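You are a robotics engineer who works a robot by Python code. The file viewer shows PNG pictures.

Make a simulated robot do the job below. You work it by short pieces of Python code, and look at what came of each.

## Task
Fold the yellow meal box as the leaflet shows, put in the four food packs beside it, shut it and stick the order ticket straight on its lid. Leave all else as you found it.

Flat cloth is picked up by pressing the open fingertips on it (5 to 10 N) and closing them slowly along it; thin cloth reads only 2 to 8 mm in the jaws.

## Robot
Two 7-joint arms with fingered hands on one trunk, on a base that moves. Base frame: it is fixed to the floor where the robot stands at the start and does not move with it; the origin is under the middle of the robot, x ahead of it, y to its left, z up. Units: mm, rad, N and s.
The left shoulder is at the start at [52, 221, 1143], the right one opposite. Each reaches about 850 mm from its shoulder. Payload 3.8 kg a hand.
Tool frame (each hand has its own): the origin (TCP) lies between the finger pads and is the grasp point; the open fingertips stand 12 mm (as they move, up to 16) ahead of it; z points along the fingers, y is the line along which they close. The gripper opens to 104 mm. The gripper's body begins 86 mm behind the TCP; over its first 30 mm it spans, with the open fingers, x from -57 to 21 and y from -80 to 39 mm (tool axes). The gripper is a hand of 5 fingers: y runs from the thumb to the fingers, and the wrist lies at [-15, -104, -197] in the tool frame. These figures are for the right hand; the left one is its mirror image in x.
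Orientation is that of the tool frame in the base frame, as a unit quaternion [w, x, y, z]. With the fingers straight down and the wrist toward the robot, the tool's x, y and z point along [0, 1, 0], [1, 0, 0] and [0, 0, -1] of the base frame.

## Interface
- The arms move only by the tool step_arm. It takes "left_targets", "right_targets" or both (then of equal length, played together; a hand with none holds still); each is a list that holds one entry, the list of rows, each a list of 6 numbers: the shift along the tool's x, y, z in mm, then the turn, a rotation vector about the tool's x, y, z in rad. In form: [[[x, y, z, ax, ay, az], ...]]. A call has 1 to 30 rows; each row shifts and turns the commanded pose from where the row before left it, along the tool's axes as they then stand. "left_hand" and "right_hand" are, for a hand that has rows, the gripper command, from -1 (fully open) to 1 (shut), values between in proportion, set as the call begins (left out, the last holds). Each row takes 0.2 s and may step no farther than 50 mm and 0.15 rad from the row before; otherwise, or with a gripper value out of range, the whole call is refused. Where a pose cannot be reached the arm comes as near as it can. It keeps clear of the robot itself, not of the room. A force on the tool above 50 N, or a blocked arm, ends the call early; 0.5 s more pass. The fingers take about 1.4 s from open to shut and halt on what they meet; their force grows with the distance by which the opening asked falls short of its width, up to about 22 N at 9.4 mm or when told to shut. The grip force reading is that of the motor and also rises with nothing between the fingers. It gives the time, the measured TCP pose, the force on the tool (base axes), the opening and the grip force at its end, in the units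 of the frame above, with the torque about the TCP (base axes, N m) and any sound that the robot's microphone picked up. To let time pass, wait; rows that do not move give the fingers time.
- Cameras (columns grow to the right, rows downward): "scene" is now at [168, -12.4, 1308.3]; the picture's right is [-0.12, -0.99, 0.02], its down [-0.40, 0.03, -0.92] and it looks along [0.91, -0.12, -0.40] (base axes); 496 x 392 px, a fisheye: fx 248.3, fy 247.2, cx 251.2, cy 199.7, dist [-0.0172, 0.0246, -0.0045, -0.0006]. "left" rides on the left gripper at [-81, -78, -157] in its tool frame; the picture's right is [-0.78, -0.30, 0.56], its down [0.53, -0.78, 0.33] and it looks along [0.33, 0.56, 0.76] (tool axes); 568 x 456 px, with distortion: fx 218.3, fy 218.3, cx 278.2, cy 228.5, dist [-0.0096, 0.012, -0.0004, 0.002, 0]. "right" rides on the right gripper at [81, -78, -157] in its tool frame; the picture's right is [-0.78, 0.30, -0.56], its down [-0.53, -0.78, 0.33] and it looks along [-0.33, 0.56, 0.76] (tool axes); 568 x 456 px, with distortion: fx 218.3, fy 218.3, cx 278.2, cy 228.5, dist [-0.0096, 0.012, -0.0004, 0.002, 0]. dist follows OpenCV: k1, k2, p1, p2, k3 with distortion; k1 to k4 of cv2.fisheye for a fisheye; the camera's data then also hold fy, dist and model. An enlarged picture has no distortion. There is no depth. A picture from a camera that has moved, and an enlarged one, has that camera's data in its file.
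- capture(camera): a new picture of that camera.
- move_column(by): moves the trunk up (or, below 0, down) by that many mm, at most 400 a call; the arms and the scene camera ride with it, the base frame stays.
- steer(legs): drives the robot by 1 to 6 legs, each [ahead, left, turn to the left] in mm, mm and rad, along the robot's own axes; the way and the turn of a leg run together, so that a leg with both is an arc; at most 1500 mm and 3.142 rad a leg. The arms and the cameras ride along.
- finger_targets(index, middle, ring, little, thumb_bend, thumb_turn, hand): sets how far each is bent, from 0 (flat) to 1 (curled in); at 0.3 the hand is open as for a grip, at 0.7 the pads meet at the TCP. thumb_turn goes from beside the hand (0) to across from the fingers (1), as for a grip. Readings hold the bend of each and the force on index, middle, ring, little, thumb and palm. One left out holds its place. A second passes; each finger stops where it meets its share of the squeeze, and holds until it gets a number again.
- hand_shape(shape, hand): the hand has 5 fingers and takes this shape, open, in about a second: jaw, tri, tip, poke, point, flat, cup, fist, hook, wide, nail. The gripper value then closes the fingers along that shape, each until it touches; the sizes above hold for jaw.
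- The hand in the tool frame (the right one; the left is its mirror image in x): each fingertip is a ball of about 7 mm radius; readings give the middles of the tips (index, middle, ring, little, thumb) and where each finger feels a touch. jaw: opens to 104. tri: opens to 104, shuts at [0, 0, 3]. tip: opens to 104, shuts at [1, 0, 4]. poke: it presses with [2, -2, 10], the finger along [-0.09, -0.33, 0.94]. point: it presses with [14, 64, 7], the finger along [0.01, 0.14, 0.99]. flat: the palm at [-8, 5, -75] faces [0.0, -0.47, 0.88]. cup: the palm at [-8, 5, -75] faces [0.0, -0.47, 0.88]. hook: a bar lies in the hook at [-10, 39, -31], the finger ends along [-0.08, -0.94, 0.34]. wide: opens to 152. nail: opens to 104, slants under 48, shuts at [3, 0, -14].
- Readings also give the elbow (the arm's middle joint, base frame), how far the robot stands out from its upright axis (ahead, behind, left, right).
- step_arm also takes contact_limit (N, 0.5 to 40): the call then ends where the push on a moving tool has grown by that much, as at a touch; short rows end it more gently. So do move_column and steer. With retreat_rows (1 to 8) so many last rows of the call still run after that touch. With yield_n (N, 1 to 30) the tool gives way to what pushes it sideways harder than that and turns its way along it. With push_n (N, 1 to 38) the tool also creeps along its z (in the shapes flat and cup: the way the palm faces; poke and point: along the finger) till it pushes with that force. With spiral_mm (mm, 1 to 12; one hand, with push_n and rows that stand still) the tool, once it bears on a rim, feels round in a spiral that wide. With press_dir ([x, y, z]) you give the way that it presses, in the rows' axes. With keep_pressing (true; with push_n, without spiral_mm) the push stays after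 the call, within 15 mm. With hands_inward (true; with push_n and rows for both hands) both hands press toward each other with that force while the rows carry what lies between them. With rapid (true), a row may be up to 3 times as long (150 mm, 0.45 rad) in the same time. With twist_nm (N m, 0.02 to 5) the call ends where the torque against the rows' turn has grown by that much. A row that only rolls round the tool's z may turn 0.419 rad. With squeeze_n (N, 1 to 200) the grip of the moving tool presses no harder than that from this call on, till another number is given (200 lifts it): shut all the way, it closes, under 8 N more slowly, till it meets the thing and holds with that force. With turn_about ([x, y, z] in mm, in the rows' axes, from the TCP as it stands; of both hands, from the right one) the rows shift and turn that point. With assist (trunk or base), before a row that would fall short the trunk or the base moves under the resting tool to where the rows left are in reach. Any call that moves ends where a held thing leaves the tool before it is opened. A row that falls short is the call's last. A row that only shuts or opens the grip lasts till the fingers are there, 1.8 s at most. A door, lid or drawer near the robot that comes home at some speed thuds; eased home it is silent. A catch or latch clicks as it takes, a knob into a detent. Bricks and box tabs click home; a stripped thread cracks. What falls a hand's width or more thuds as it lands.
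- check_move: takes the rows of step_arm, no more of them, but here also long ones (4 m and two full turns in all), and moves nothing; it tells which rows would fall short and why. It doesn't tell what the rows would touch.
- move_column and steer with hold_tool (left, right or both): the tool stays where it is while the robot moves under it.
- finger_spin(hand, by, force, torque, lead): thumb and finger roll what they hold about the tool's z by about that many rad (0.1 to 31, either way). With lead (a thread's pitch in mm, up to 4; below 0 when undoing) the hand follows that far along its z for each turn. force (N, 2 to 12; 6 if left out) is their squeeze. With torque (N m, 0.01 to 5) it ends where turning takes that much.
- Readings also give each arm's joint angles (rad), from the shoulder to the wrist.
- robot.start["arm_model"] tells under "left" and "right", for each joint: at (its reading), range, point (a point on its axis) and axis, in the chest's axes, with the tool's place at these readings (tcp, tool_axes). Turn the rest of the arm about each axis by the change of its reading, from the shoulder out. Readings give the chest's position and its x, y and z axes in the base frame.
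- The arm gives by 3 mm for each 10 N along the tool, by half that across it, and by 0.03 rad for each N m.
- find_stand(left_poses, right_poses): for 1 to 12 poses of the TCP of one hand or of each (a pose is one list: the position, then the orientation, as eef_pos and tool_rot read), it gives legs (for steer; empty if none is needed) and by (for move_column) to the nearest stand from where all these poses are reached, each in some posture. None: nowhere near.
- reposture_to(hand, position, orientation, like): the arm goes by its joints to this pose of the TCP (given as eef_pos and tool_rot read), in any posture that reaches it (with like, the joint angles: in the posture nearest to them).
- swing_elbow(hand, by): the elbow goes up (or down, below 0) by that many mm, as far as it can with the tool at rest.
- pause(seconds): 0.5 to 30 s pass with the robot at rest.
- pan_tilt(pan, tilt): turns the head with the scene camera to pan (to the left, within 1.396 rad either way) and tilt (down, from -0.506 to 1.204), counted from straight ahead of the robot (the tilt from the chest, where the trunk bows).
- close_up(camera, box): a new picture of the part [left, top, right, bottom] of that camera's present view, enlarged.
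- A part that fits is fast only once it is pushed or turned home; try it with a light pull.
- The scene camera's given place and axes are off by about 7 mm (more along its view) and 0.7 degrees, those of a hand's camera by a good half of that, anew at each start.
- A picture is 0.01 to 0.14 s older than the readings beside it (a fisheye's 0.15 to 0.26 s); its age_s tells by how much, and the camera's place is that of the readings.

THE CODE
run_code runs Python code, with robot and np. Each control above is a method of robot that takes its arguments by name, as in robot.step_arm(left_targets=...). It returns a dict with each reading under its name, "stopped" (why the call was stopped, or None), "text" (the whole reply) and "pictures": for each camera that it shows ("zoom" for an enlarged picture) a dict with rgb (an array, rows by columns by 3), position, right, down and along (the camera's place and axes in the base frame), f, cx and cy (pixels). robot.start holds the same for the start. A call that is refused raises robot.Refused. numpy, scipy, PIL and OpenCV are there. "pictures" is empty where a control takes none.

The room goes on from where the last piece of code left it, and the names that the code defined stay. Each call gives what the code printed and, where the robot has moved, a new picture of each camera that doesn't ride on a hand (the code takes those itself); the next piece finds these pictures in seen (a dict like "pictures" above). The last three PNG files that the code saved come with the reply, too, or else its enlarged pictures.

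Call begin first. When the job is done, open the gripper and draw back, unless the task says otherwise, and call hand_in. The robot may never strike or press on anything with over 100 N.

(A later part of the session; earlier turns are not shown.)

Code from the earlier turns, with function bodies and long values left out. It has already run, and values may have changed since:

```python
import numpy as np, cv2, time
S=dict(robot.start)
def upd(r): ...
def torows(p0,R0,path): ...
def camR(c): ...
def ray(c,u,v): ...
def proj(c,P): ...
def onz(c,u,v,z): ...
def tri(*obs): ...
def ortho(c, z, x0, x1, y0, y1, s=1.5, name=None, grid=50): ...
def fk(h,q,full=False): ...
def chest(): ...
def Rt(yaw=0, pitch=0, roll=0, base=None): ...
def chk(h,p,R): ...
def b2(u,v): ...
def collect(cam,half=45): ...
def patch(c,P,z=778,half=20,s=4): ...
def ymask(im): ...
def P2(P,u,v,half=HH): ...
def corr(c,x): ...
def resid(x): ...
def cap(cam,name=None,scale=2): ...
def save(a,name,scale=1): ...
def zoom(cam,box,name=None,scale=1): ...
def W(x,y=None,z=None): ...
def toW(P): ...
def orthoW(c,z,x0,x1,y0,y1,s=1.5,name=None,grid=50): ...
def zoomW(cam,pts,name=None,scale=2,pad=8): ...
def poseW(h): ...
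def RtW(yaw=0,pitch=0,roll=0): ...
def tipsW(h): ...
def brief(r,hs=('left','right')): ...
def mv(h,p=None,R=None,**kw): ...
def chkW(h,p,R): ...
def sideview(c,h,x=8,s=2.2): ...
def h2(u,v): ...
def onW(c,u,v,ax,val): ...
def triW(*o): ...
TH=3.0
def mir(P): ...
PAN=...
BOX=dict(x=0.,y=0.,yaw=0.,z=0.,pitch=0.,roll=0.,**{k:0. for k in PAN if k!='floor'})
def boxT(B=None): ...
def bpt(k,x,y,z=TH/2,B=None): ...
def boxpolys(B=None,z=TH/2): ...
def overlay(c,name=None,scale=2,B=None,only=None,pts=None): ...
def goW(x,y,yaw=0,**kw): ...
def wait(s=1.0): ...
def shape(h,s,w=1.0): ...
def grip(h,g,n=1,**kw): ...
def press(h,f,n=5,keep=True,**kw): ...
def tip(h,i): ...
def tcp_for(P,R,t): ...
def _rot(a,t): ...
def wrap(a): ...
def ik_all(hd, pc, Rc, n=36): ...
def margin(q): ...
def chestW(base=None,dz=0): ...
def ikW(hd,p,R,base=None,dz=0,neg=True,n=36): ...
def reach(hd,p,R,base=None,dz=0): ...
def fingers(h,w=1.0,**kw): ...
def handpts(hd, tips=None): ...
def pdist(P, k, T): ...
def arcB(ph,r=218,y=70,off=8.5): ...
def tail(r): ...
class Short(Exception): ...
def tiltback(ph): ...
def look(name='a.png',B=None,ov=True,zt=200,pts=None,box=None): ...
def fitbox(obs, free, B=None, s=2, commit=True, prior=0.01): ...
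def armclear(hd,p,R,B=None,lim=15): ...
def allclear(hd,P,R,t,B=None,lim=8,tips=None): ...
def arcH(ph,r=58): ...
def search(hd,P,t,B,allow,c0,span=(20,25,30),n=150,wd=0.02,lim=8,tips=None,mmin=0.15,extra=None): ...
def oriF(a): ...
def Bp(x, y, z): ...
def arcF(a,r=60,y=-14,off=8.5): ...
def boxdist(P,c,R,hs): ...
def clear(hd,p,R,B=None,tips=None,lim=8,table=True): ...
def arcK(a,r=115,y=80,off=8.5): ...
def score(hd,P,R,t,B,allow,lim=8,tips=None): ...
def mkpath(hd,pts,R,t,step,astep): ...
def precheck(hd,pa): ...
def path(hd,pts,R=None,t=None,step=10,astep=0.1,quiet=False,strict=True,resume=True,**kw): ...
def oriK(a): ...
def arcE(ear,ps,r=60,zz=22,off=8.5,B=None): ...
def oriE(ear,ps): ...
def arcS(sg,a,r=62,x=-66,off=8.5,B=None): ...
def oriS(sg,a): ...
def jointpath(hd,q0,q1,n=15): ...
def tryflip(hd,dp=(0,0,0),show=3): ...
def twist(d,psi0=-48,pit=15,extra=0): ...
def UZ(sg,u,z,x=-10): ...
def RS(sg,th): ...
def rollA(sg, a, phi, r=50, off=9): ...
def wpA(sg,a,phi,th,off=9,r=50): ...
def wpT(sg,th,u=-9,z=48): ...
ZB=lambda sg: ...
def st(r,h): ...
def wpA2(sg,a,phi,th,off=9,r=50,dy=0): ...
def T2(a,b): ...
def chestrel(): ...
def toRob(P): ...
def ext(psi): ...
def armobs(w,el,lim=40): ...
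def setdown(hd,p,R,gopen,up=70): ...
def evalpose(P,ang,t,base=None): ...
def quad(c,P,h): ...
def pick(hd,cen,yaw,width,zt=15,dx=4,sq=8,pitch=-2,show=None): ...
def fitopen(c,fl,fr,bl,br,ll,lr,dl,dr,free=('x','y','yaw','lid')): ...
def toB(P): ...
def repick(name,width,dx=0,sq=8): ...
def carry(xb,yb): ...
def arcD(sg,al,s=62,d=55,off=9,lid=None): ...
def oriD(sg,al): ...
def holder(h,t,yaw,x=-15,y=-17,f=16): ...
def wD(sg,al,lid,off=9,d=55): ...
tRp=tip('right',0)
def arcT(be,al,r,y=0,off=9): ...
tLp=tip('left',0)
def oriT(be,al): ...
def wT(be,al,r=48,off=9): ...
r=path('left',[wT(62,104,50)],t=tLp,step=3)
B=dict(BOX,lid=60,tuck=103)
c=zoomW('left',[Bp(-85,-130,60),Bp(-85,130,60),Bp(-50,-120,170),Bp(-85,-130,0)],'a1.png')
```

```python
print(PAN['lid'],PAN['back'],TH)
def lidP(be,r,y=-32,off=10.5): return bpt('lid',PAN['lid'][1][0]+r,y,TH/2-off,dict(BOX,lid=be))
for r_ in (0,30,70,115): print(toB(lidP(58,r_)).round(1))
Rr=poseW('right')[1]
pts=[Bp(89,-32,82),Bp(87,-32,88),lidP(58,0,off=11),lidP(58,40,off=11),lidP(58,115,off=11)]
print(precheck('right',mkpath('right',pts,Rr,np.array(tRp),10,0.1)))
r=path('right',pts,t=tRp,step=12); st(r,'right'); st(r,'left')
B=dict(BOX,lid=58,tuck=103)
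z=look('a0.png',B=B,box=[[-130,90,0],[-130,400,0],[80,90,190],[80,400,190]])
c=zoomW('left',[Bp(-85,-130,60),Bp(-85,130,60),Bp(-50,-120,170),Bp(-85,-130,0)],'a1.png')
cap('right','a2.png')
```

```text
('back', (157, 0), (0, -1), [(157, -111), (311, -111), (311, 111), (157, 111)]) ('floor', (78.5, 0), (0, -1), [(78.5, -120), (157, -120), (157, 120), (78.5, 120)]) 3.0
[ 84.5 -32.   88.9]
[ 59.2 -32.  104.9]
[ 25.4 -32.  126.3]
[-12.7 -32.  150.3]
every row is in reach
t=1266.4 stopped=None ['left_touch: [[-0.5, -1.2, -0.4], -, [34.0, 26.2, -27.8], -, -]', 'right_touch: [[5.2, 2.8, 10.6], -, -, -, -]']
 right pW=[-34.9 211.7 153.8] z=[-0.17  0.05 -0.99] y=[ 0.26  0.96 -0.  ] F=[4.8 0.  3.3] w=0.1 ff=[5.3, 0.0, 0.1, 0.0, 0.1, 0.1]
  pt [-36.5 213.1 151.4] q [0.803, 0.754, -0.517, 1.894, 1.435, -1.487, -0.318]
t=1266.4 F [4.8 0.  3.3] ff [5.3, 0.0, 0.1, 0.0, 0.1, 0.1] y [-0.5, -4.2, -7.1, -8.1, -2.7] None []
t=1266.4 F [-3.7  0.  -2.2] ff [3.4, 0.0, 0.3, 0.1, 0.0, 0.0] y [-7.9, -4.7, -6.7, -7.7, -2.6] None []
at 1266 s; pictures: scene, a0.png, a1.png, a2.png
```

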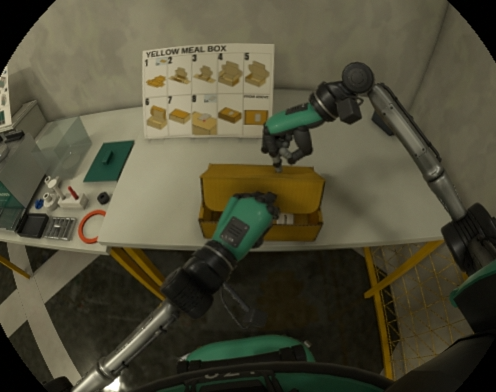

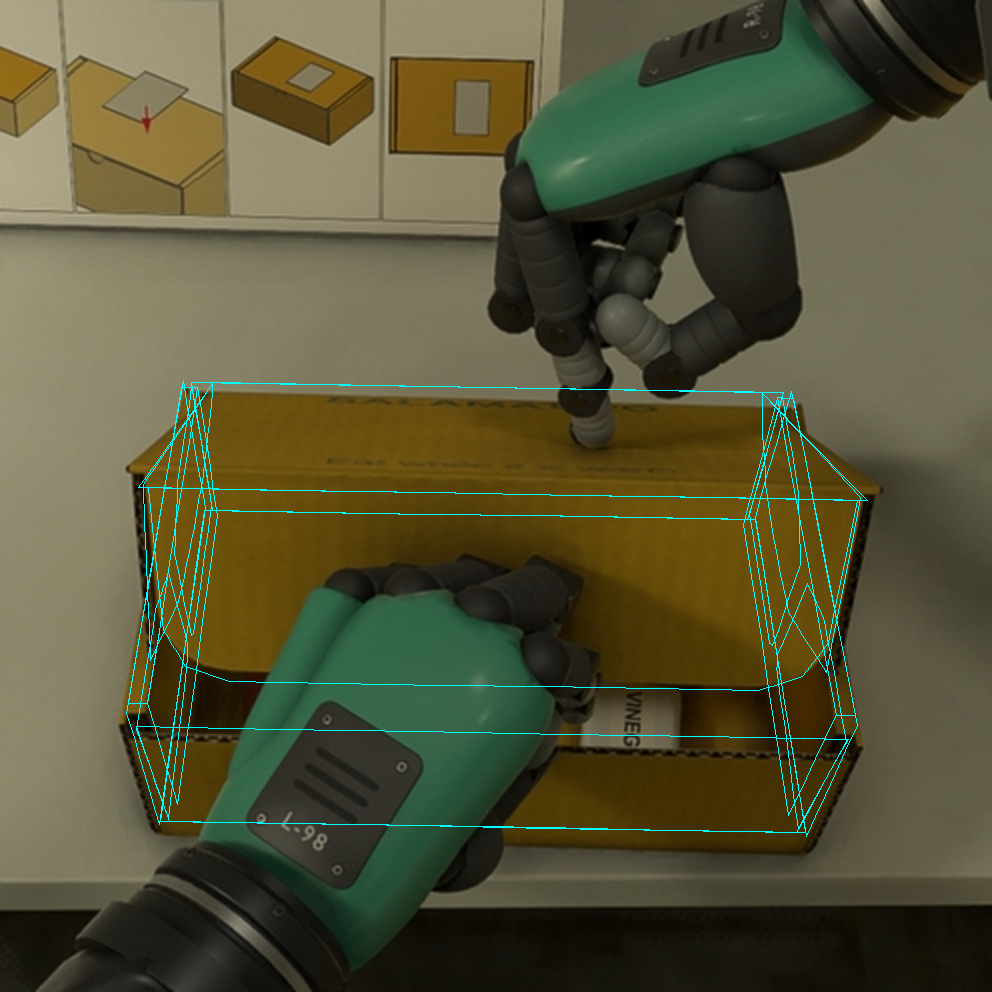

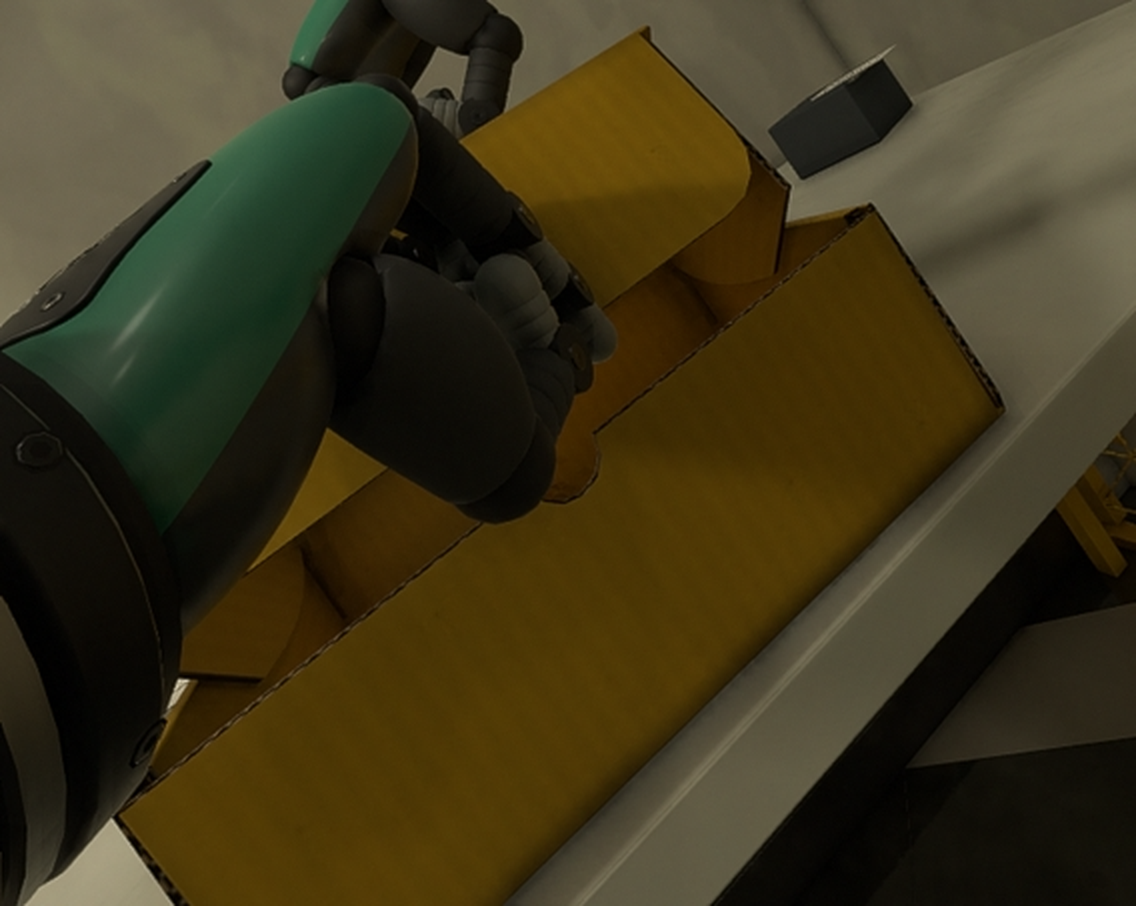

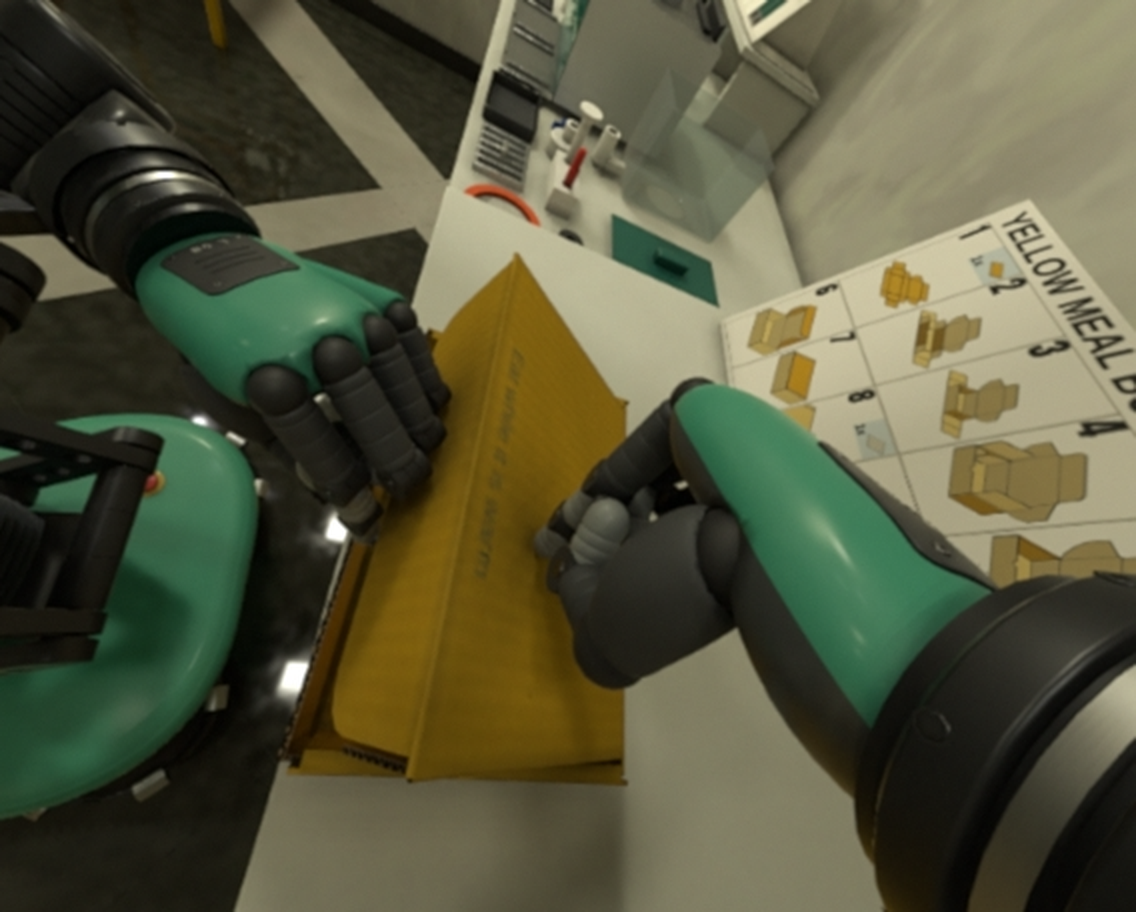

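```python
BOX.update(x=-33,yaw=-1.2)
B=dict(BOX,lid=53,tuck=113)
z=look('a0.png',B=B,box=[[-130,90,0],[-130,400,0],[80,90,190],[80,400,190]])
c=zoomW('left',[Bp(-85,-130,60),Bp(-85,130,60),Bp(-50,-120,170),Bp(-85,-130,0)]); overlay(c,'a1.png',B=B)
c=zoomW('right',[Bp(-85,-130,60),Bp(-85,130,60),Bp(-50,120,170),Bp(85,-130,80)]); overlay(c,'a2.png',B=B)
print(toB(tip('left',0)),toB(tip('right',0)))
```

```text
[  34.269 -251.237   -0.7  ] [  39.913 -243.718    3.1  ]
at 1266 s; pictures: a0.png, a1.png, a2.png
```

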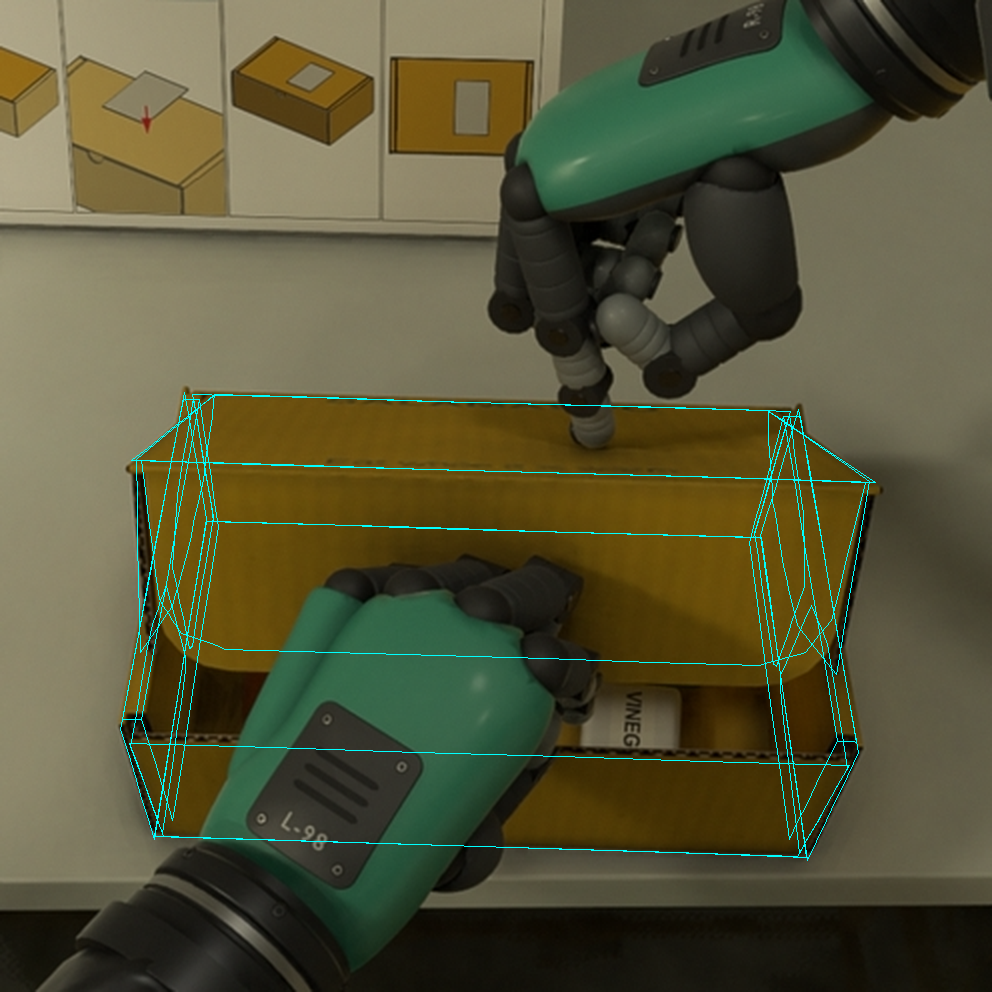

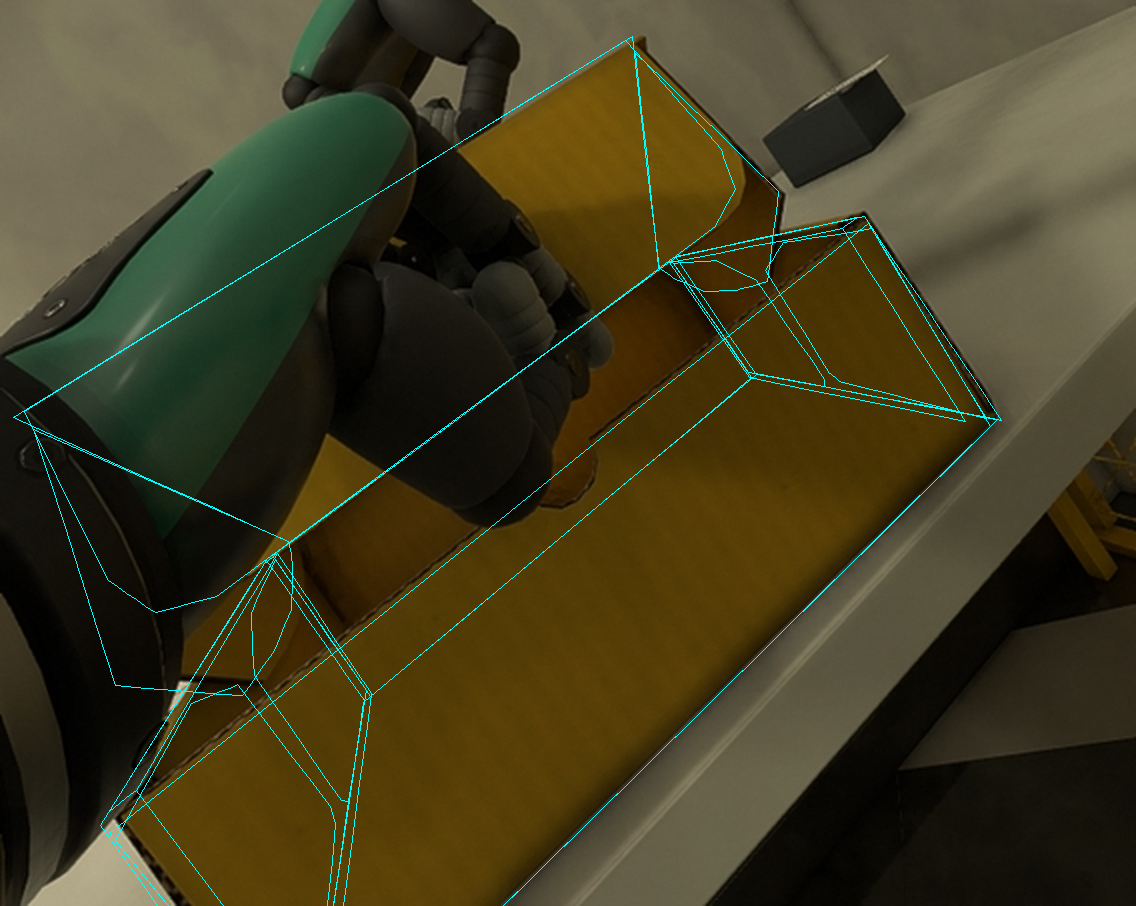

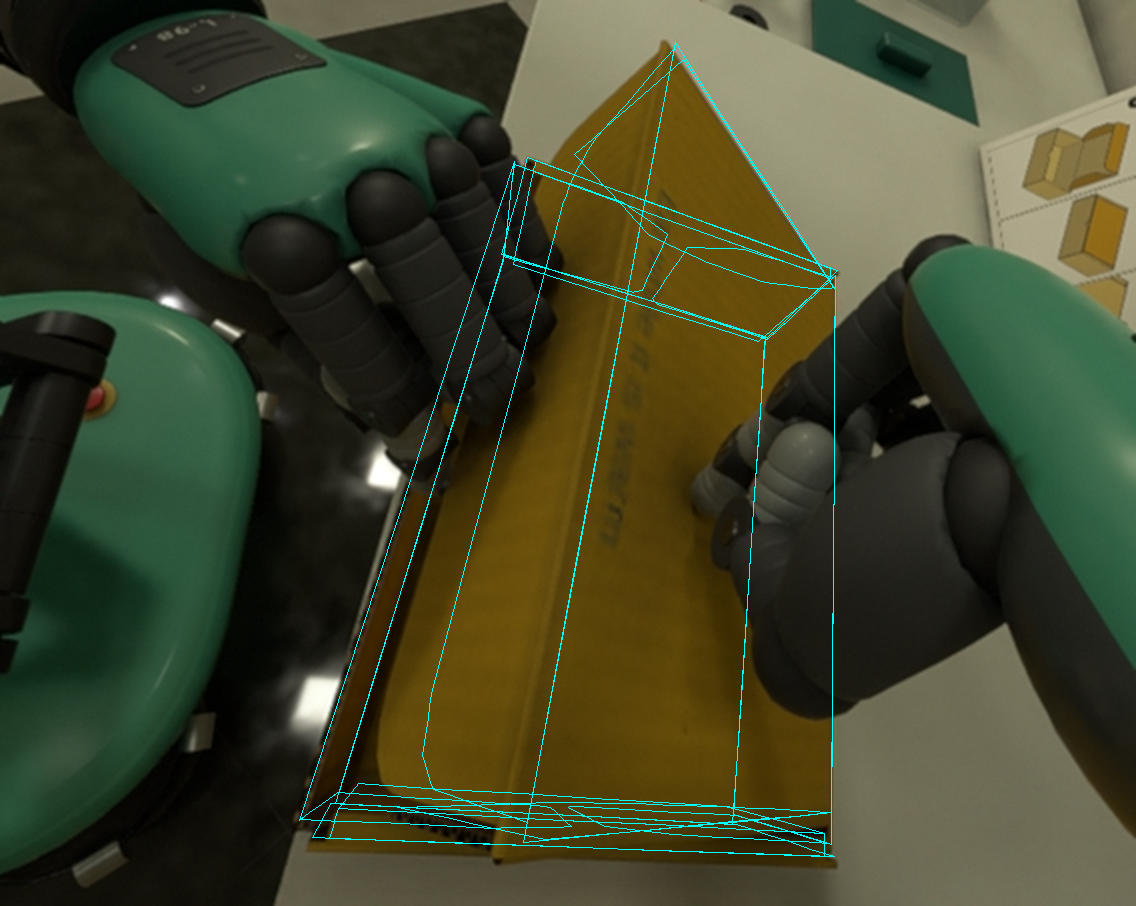

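```python
BOX.update(x=-33,yaw=-1.0,y=243.5,front=86.5,lid=54.5,tuck=103)
def tipB(h,i=0):
    p,R=poseW(h); return toB(p+R@np.array(S[h+'_fingertips'][i])).round(1)
print(tipB('left'),tipB('right'),toB(bpt('tuck',384,0)).round(1),toB(wT(54.5,103,73)[0]).round(1))
p,R=poseW('right'); r=path('right',[p+R@tRp+[2,0,0]],t=tRp,quiet=True); st(r,'right'); st(r,'left')
p,R=poseW('left'); P=p+R@tLp
r=path('left',[P+[-8,0,3],wT(54.5,85,72),wT(54.5,74,70)],t=tLp,step=6); st(r,'left'); st(r,'right')
z=look('a0.png',B=dict(BOX,tuck=78),box=[[-130,90,0],[-130,400,0],[80,90,190],[80,400,190]])
c=zoomW('right',[Bp(-115,-130,60),Bp(-115,130,60),Bp(-50,120,170),Bp(85,-130,80)]); overlay(c,'a2.png',B=dict(BOX,tuck=78))
```

```text
[-77.5 -27.7  99.3] [ -3.7 -31.7 151.1] [-74.3  -0.  102.8] [-82.6 -30.  106.3]
t=1267.1 F [1.3 0.2 2. ] ff [2.4, 0.0, 0.0, 0.0, 0.0, 0.0] y [-1.2, -4.2, -7.1, -8.1, -2.7] None []
t=1267.1 F [-2.3 -0.5 -1.4] ff [1.7, 0.1, 0.6, 0.0, 0.1, 0.0] y [-7.9, -4.7, -6.9, -7.7, -2.6] None []
t=1269.6 stopped=None ['right_touch: [[4.0, 7.4, 11.4], -, -, -, -]']
 left pW=[-140.8  218.1  134.8] z=[ 0.35 -0.35 -0.87] y=[ 0.61 -0.62  0.49] F=[-1.   0.  -0.9] w=0.0 ff=[0.1, 0.0, 0.1, 0.0, 0.0, 0.0]
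  pt [-140.5  215.1  133.1] q [0.635, 0.602, -1.086, 2.37, 0.279, -0.887, 0.506]
t=1269.6 F [-1.   0.  -0.9] ff [0.1, 0.0, 0.1, 0.0, 0.0, 0.0] y [-0.6, -4.7, -6.9, -7.7, -2.6] None []
t=1269.6 F [ 0.6 -0.2  0.3] ff [1.5, 0.1, 0.0, 0.0, 0.0, 0.1] y [3.4, -4.2, -7.1, -8.1, -2.7] None []
at 1270 s; pictures: scene, a0.png, a2.png
```

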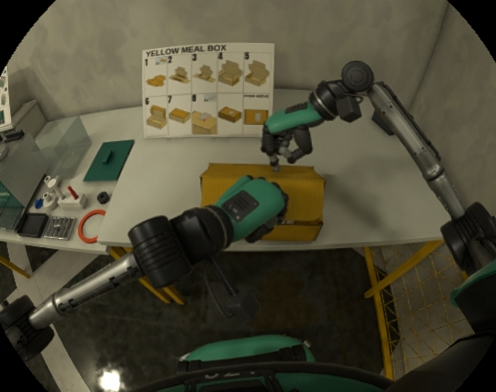

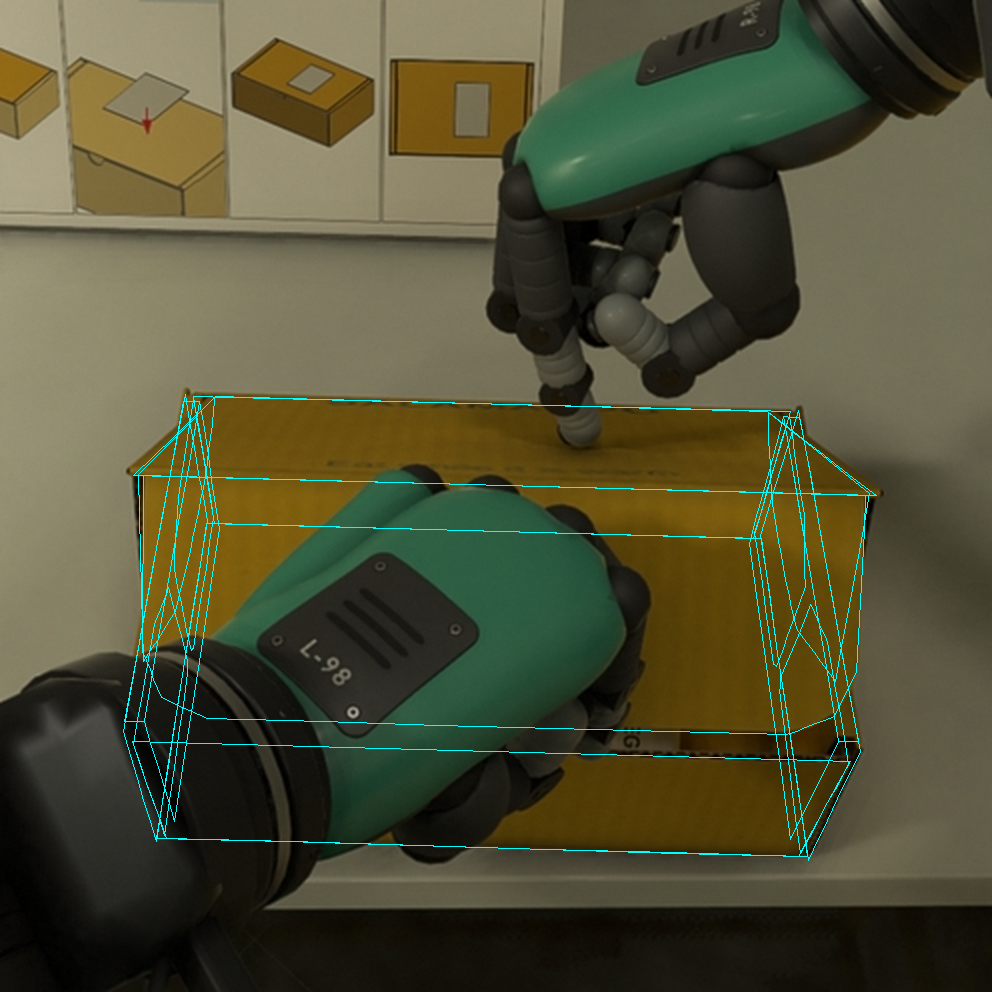

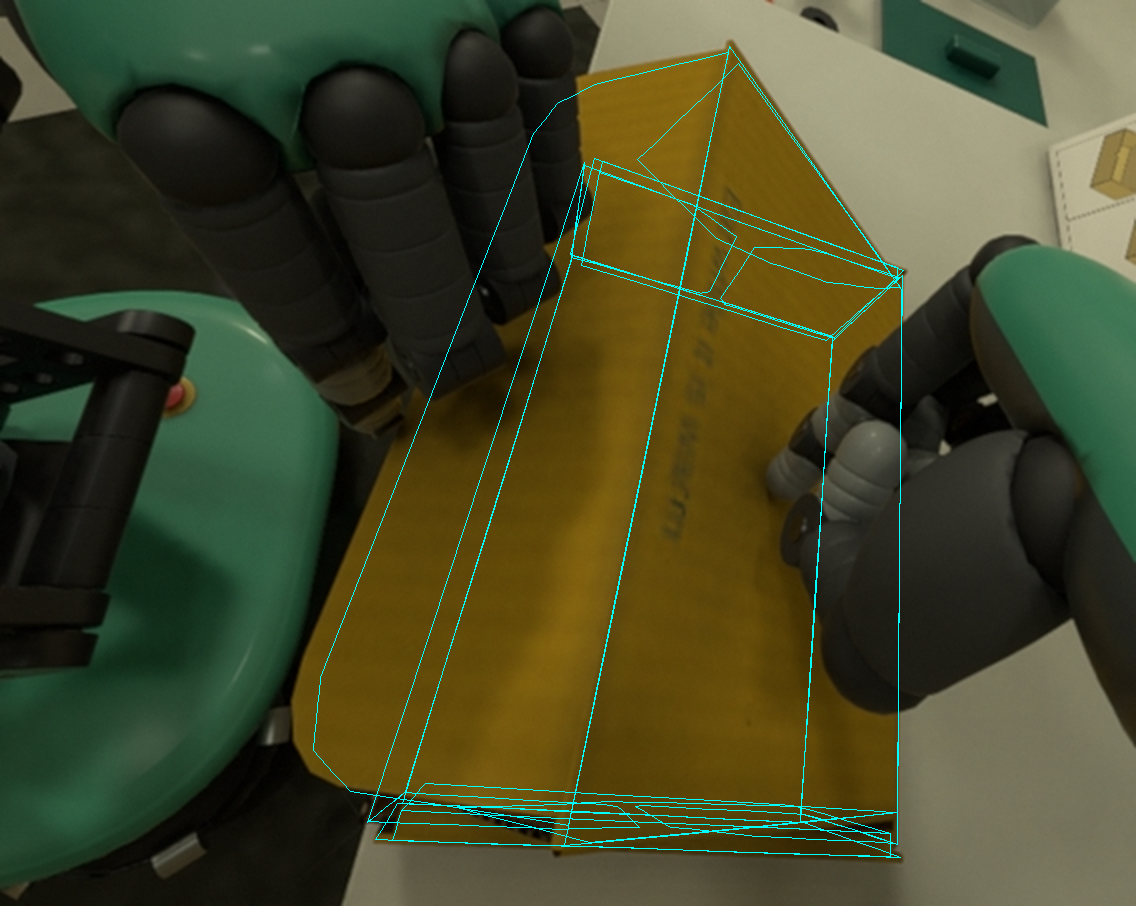

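```python
r=path('left',[wT(54.5,72,62,off=13),wT(54.5,73,40,off=12),wT(54.5,82,40),wT(54.5,93,40),wT(55,104,40)],t=tLp,step=6); st(r,'left'); st(r,'right')
print(tipB('left'),tipB('right'))
B=dict(BOX,lid=55,tuck=102)
z=look('a0.png',B=B,box=[[-130,90,0],[-130,400,0],[80,90,190],[80,400,190]])
c=zoomW('left',[Bp(-85,-130,60),Bp(-85,130,60),Bp(-50,-120,170),Bp(-85,-130,0)]); overlay(c,'a1.png',B=B,only=['tuck','front'])
c=zoomW('right',[Bp(-115,-130,60),Bp(-115,130,60),Bp(-50,120,170),Bp(85,-130,80)]); overlay(c,'a2.png',B=B,only=['tuck','front','lid'])
```

```text
t=1272.5 stopped=None ['left_touch: [[3.1, 2.0, 9.0], -, -, -, -]', 'right_touch: [[3.9, 5.7, 11.8], -, -, -, -]']
 left pW=[-105.7  218.6  137.3] z=[ 0.6  -0.47 -0.65] y=[ 0.51 -0.4   0.76] F=[-2.6  0.2  1.4] w=0.0 ff=[3.0, 0.0, 0.1, 0.0, 0.0, 0.1]
  pt [-104.7  215.4  136.5] q [0.272, 0.517, -0.934, 2.255, -0.225, -0.454, 0.628]
t=1272.5 F [-2.6  0.2  1.4] ff [3.0, 0.0, 0.1, 0.0, 0.0, 0.1] y [-0.6, -4.7, -6.9, -7.7, -2.6] None []
t=1272.5 F [-0.1 -0.1 -0.4] ff [0.3, 0.0, 0.1, 0.0, 0.0, 0.1] y [3.5, -4.2, -7.1, -8.1, -2.7] None []
[-71.9 -28.8 134.9] [ -2.6 -27.1 148.5]
at 1273 s; pictures: scene, a0.png, a1.png, a2.png
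```

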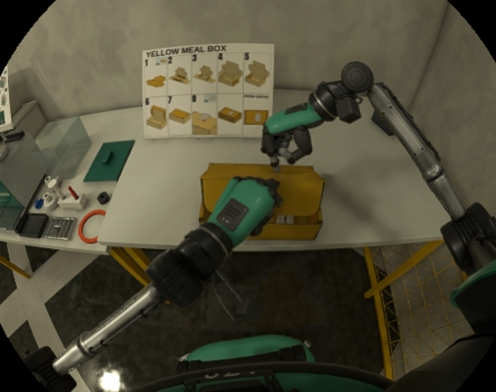

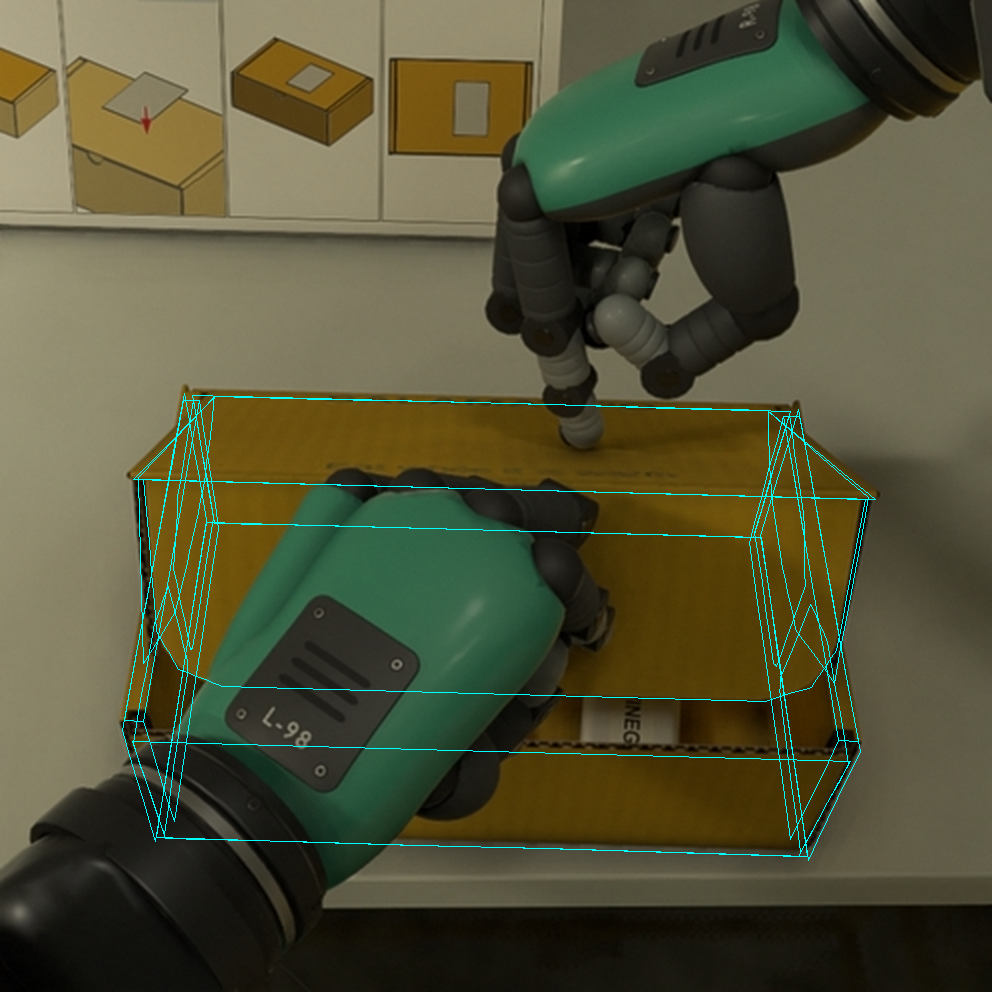

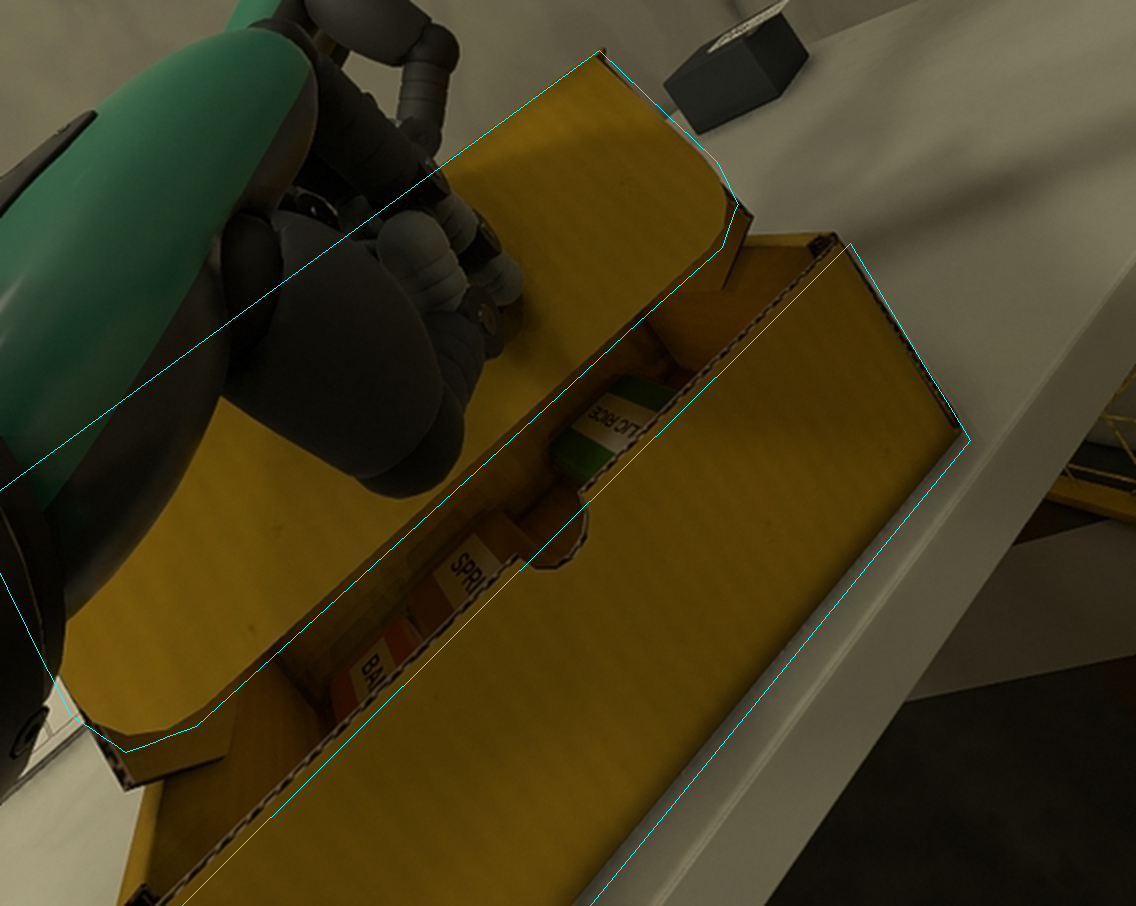

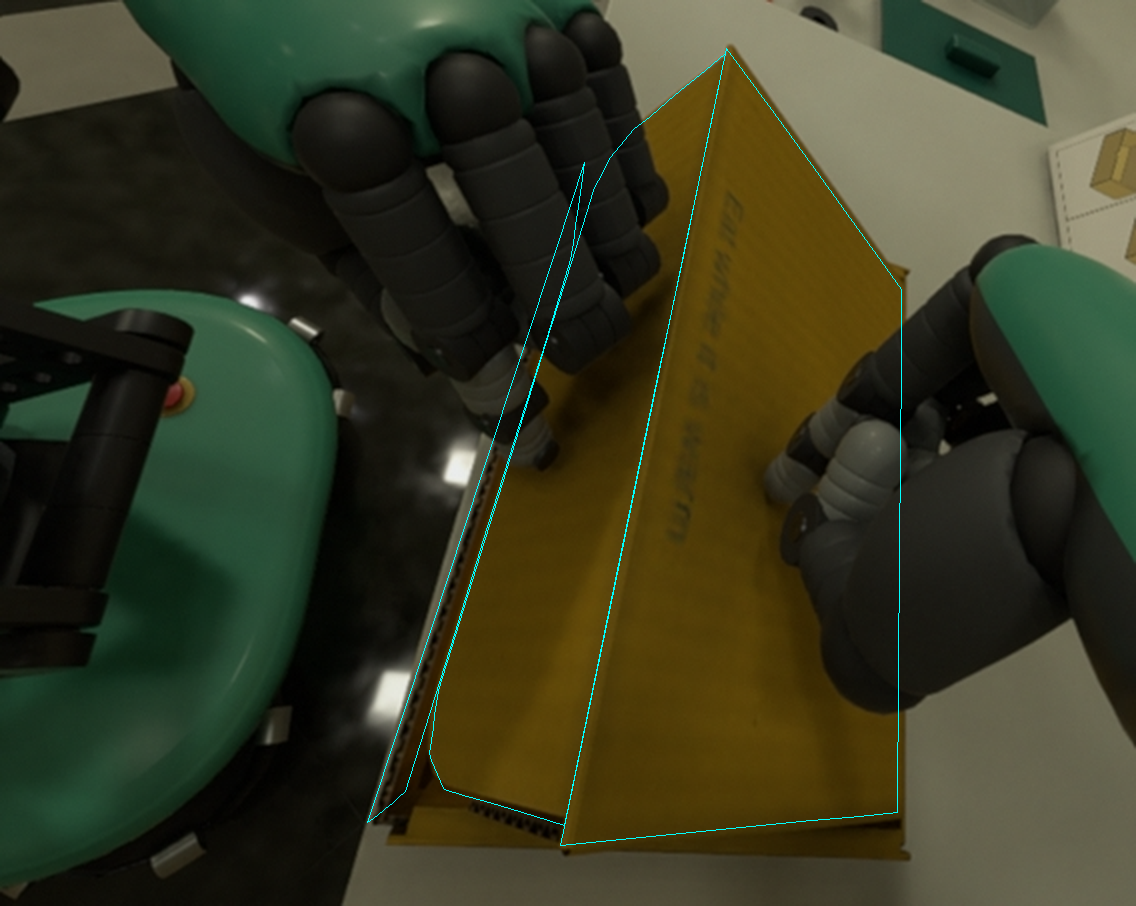

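```python
BOX.update(x=-30,yaw=-0.5,y=243.5)
def both(pL,pR,**kw):
    a=dict(left_targets=[torows(*poseW('left'),[(P-R@np.array(tLp),R) for P,R in pL])],right_targets=[torows(*poseW('right'),[(P-R@np.array(tRp),R) for P,R in pR])])
    tx=robot.check_move(**a)['text']; 
    if 'short' in tx and 'every row' not in tx: raise Short(tx)
    return upd(robot.step_arm(**a,**kw))
p,Rr=poseW('right'); PR=p+Rr@tRp
loc=(np.linalg.inv(boxT(dict(BOX,lid=55.7))['lid'])@np.r_[PR,1])[:3]; print('right in lid frame',loc.round(1))
lr=lambda be:(bpt('lid',*loc,dict(BOX,lid=be)),Rr)
seq=[(56,104),(57,105),(58,106),(59.5,106),(61,106),(62.5,106)]
r=both([wT(be,al,38) for be,al in seq],[lr(be) for be,al in seq]); st(r,'left'); st(r,'right')
print(tipB('left'),tipB('right'))
B=dict(BOX,lid=62.5,tuck=104)
z=look('a0.png',B=B,box=[[-130,90,0],[-130,400,0],[80,90,190],[80,400,190]])
c=zoomW('left',[Bp(-85,-130,60),Bp(-85,130,60),Bp(-50,-120,170),Bp(-85,-130,0)]); overlay(c,'a1.png',B=B,only=['tuck','front'])
c=zoomW('right',[Bp(-115,-130,60),Bp(-115,130,60),Bp(-50,120,170),Bp(85,-130,80)]); overlay(c,'a2.png',B=B,only=['tuck','front','lid'])
```

```text
right in lid frame [266.3 -29.9  -8.5]
t=1274.4 F [-2.7 -1.   0.8] ff [3.0, 0.0, 0.1, 0.0, 0.0, 0.1] y [-0.6, -4.7, -6.9, -7.7, -2.6] None []
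t=1274.4 F [0.3 0.4 0.7] ff [1.2, 0.0, 0.0, 0.1, 0.1, 0.0] y [-1.4, -4.2, -7.1, -8.1, -3.6] None []
[-73.  -29.8 115.3] [-14.9 -32.3 139.9]
at 1274 s; pictures: scene, a0.png, a1.png, a2.png
```

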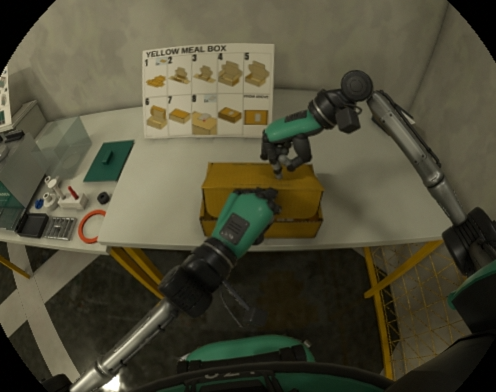

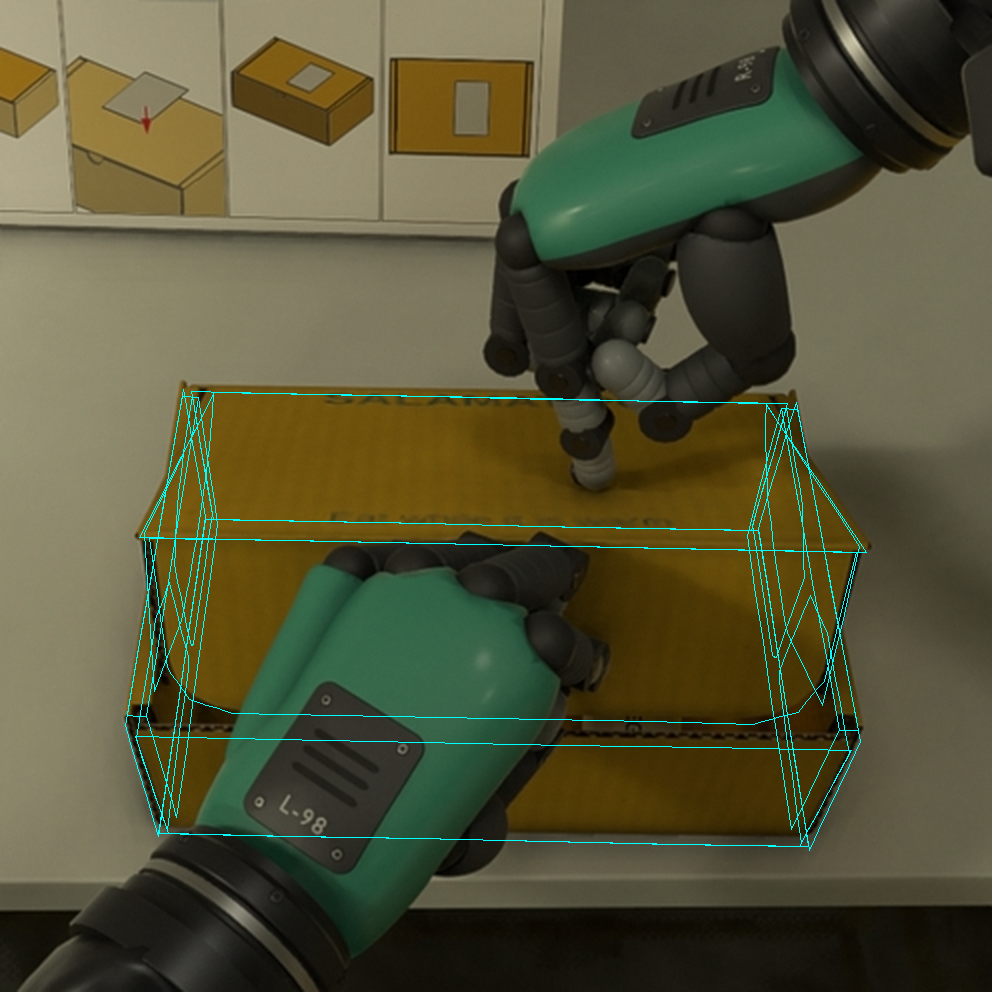

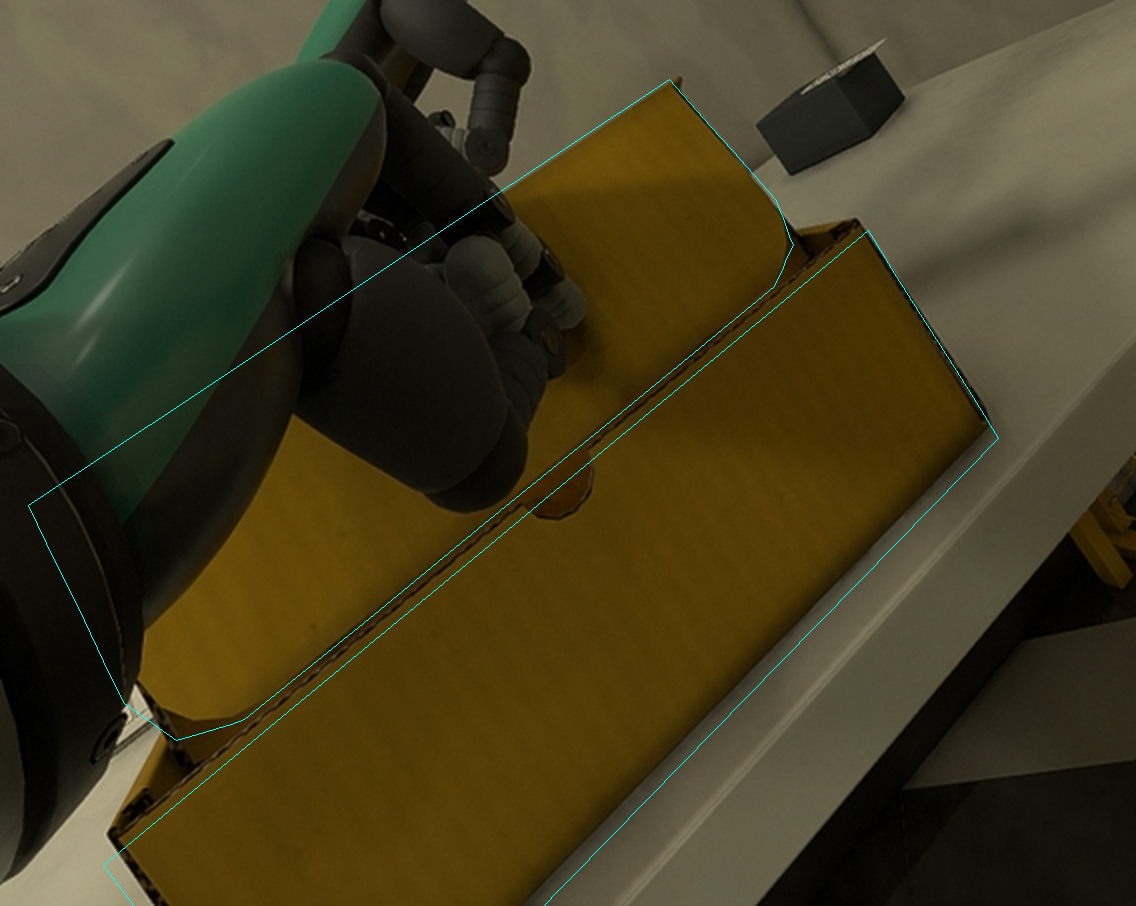

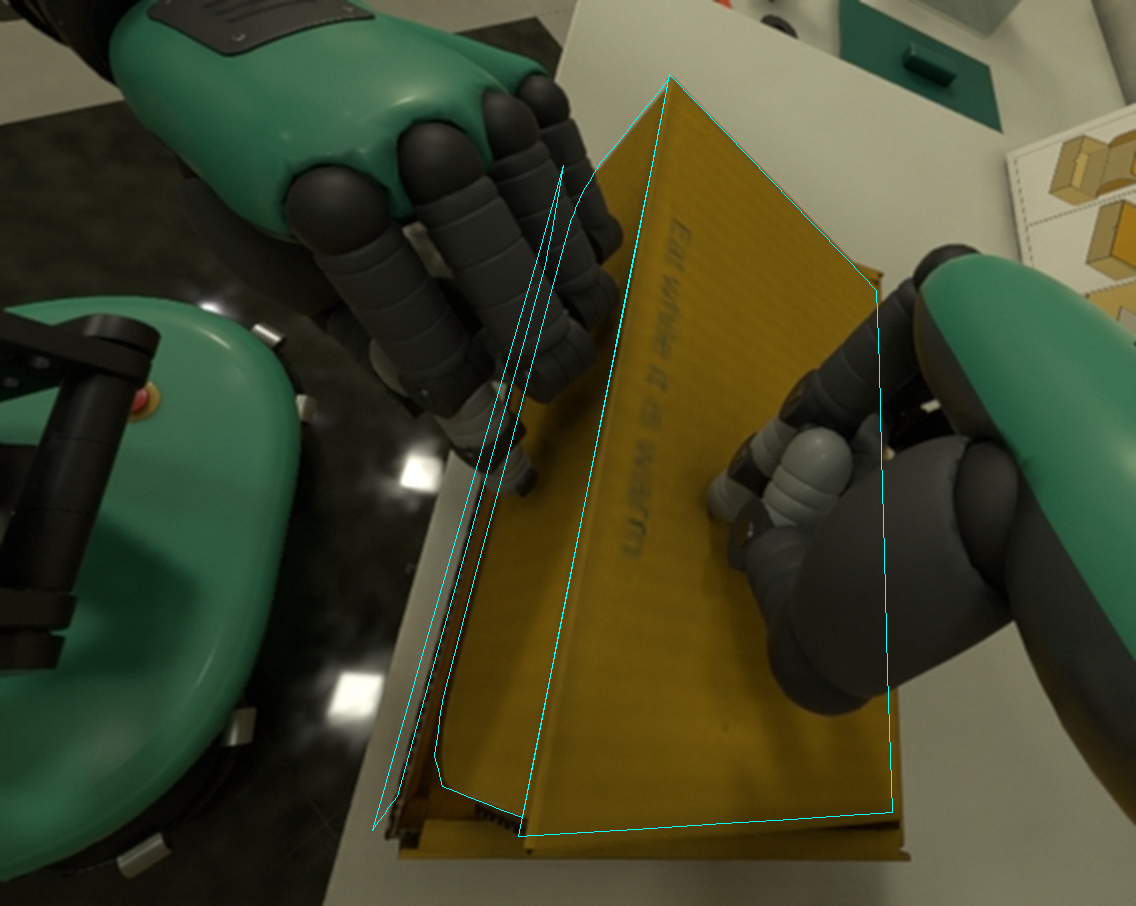

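```python
seq=[(64,106),(65.5,105.5),(67,105),(68.5,104),(70,103)]
r=both([wT(be,al,38) for be,al in seq],[lr(be) for be,al in seq]); st(r,'left'); st(r,'right')
print(tipB('left'),tipB('right'))
B=dict(BOX,lid=70,tuck=101)
z=look('a0.png',ov=False,box=[[-130,90,0],[-130,400,0],[80,90,190],[80,400,190]])
c=zoomW('left',[Bp(-85,-130,60),Bp(-85,130,60),Bp(-50,-120,170),Bp(-85,-130,0)],'a1.png')
c=zoomW('right',[Bp(-115,-130,60),Bp(-115,130,60),Bp(-50,120,170),Bp(85,-130,80)],'a2.png')
```

```text
t=1276.0 F [-0.1  0.5 -0.2] ff [0.1, 0.1, 0.0, 0.1, 0.1, 0.0] y [0.7, -4.7, -6.9, -7.7, -2.6] None []
t=1276.0 F [ 2.4 -0.4  2.1] ff [2.3, 0.1, 0.0, 0.1, 0.0, 0.1] y [3.0, -4.2, -7.1, -8.1, -3.7] None []
[-78.6 -30.3  95.2] [-21.1 -28.7 126.7]
at 1276 s; pictures: scene, a0.png, a1.png, a2.png
```

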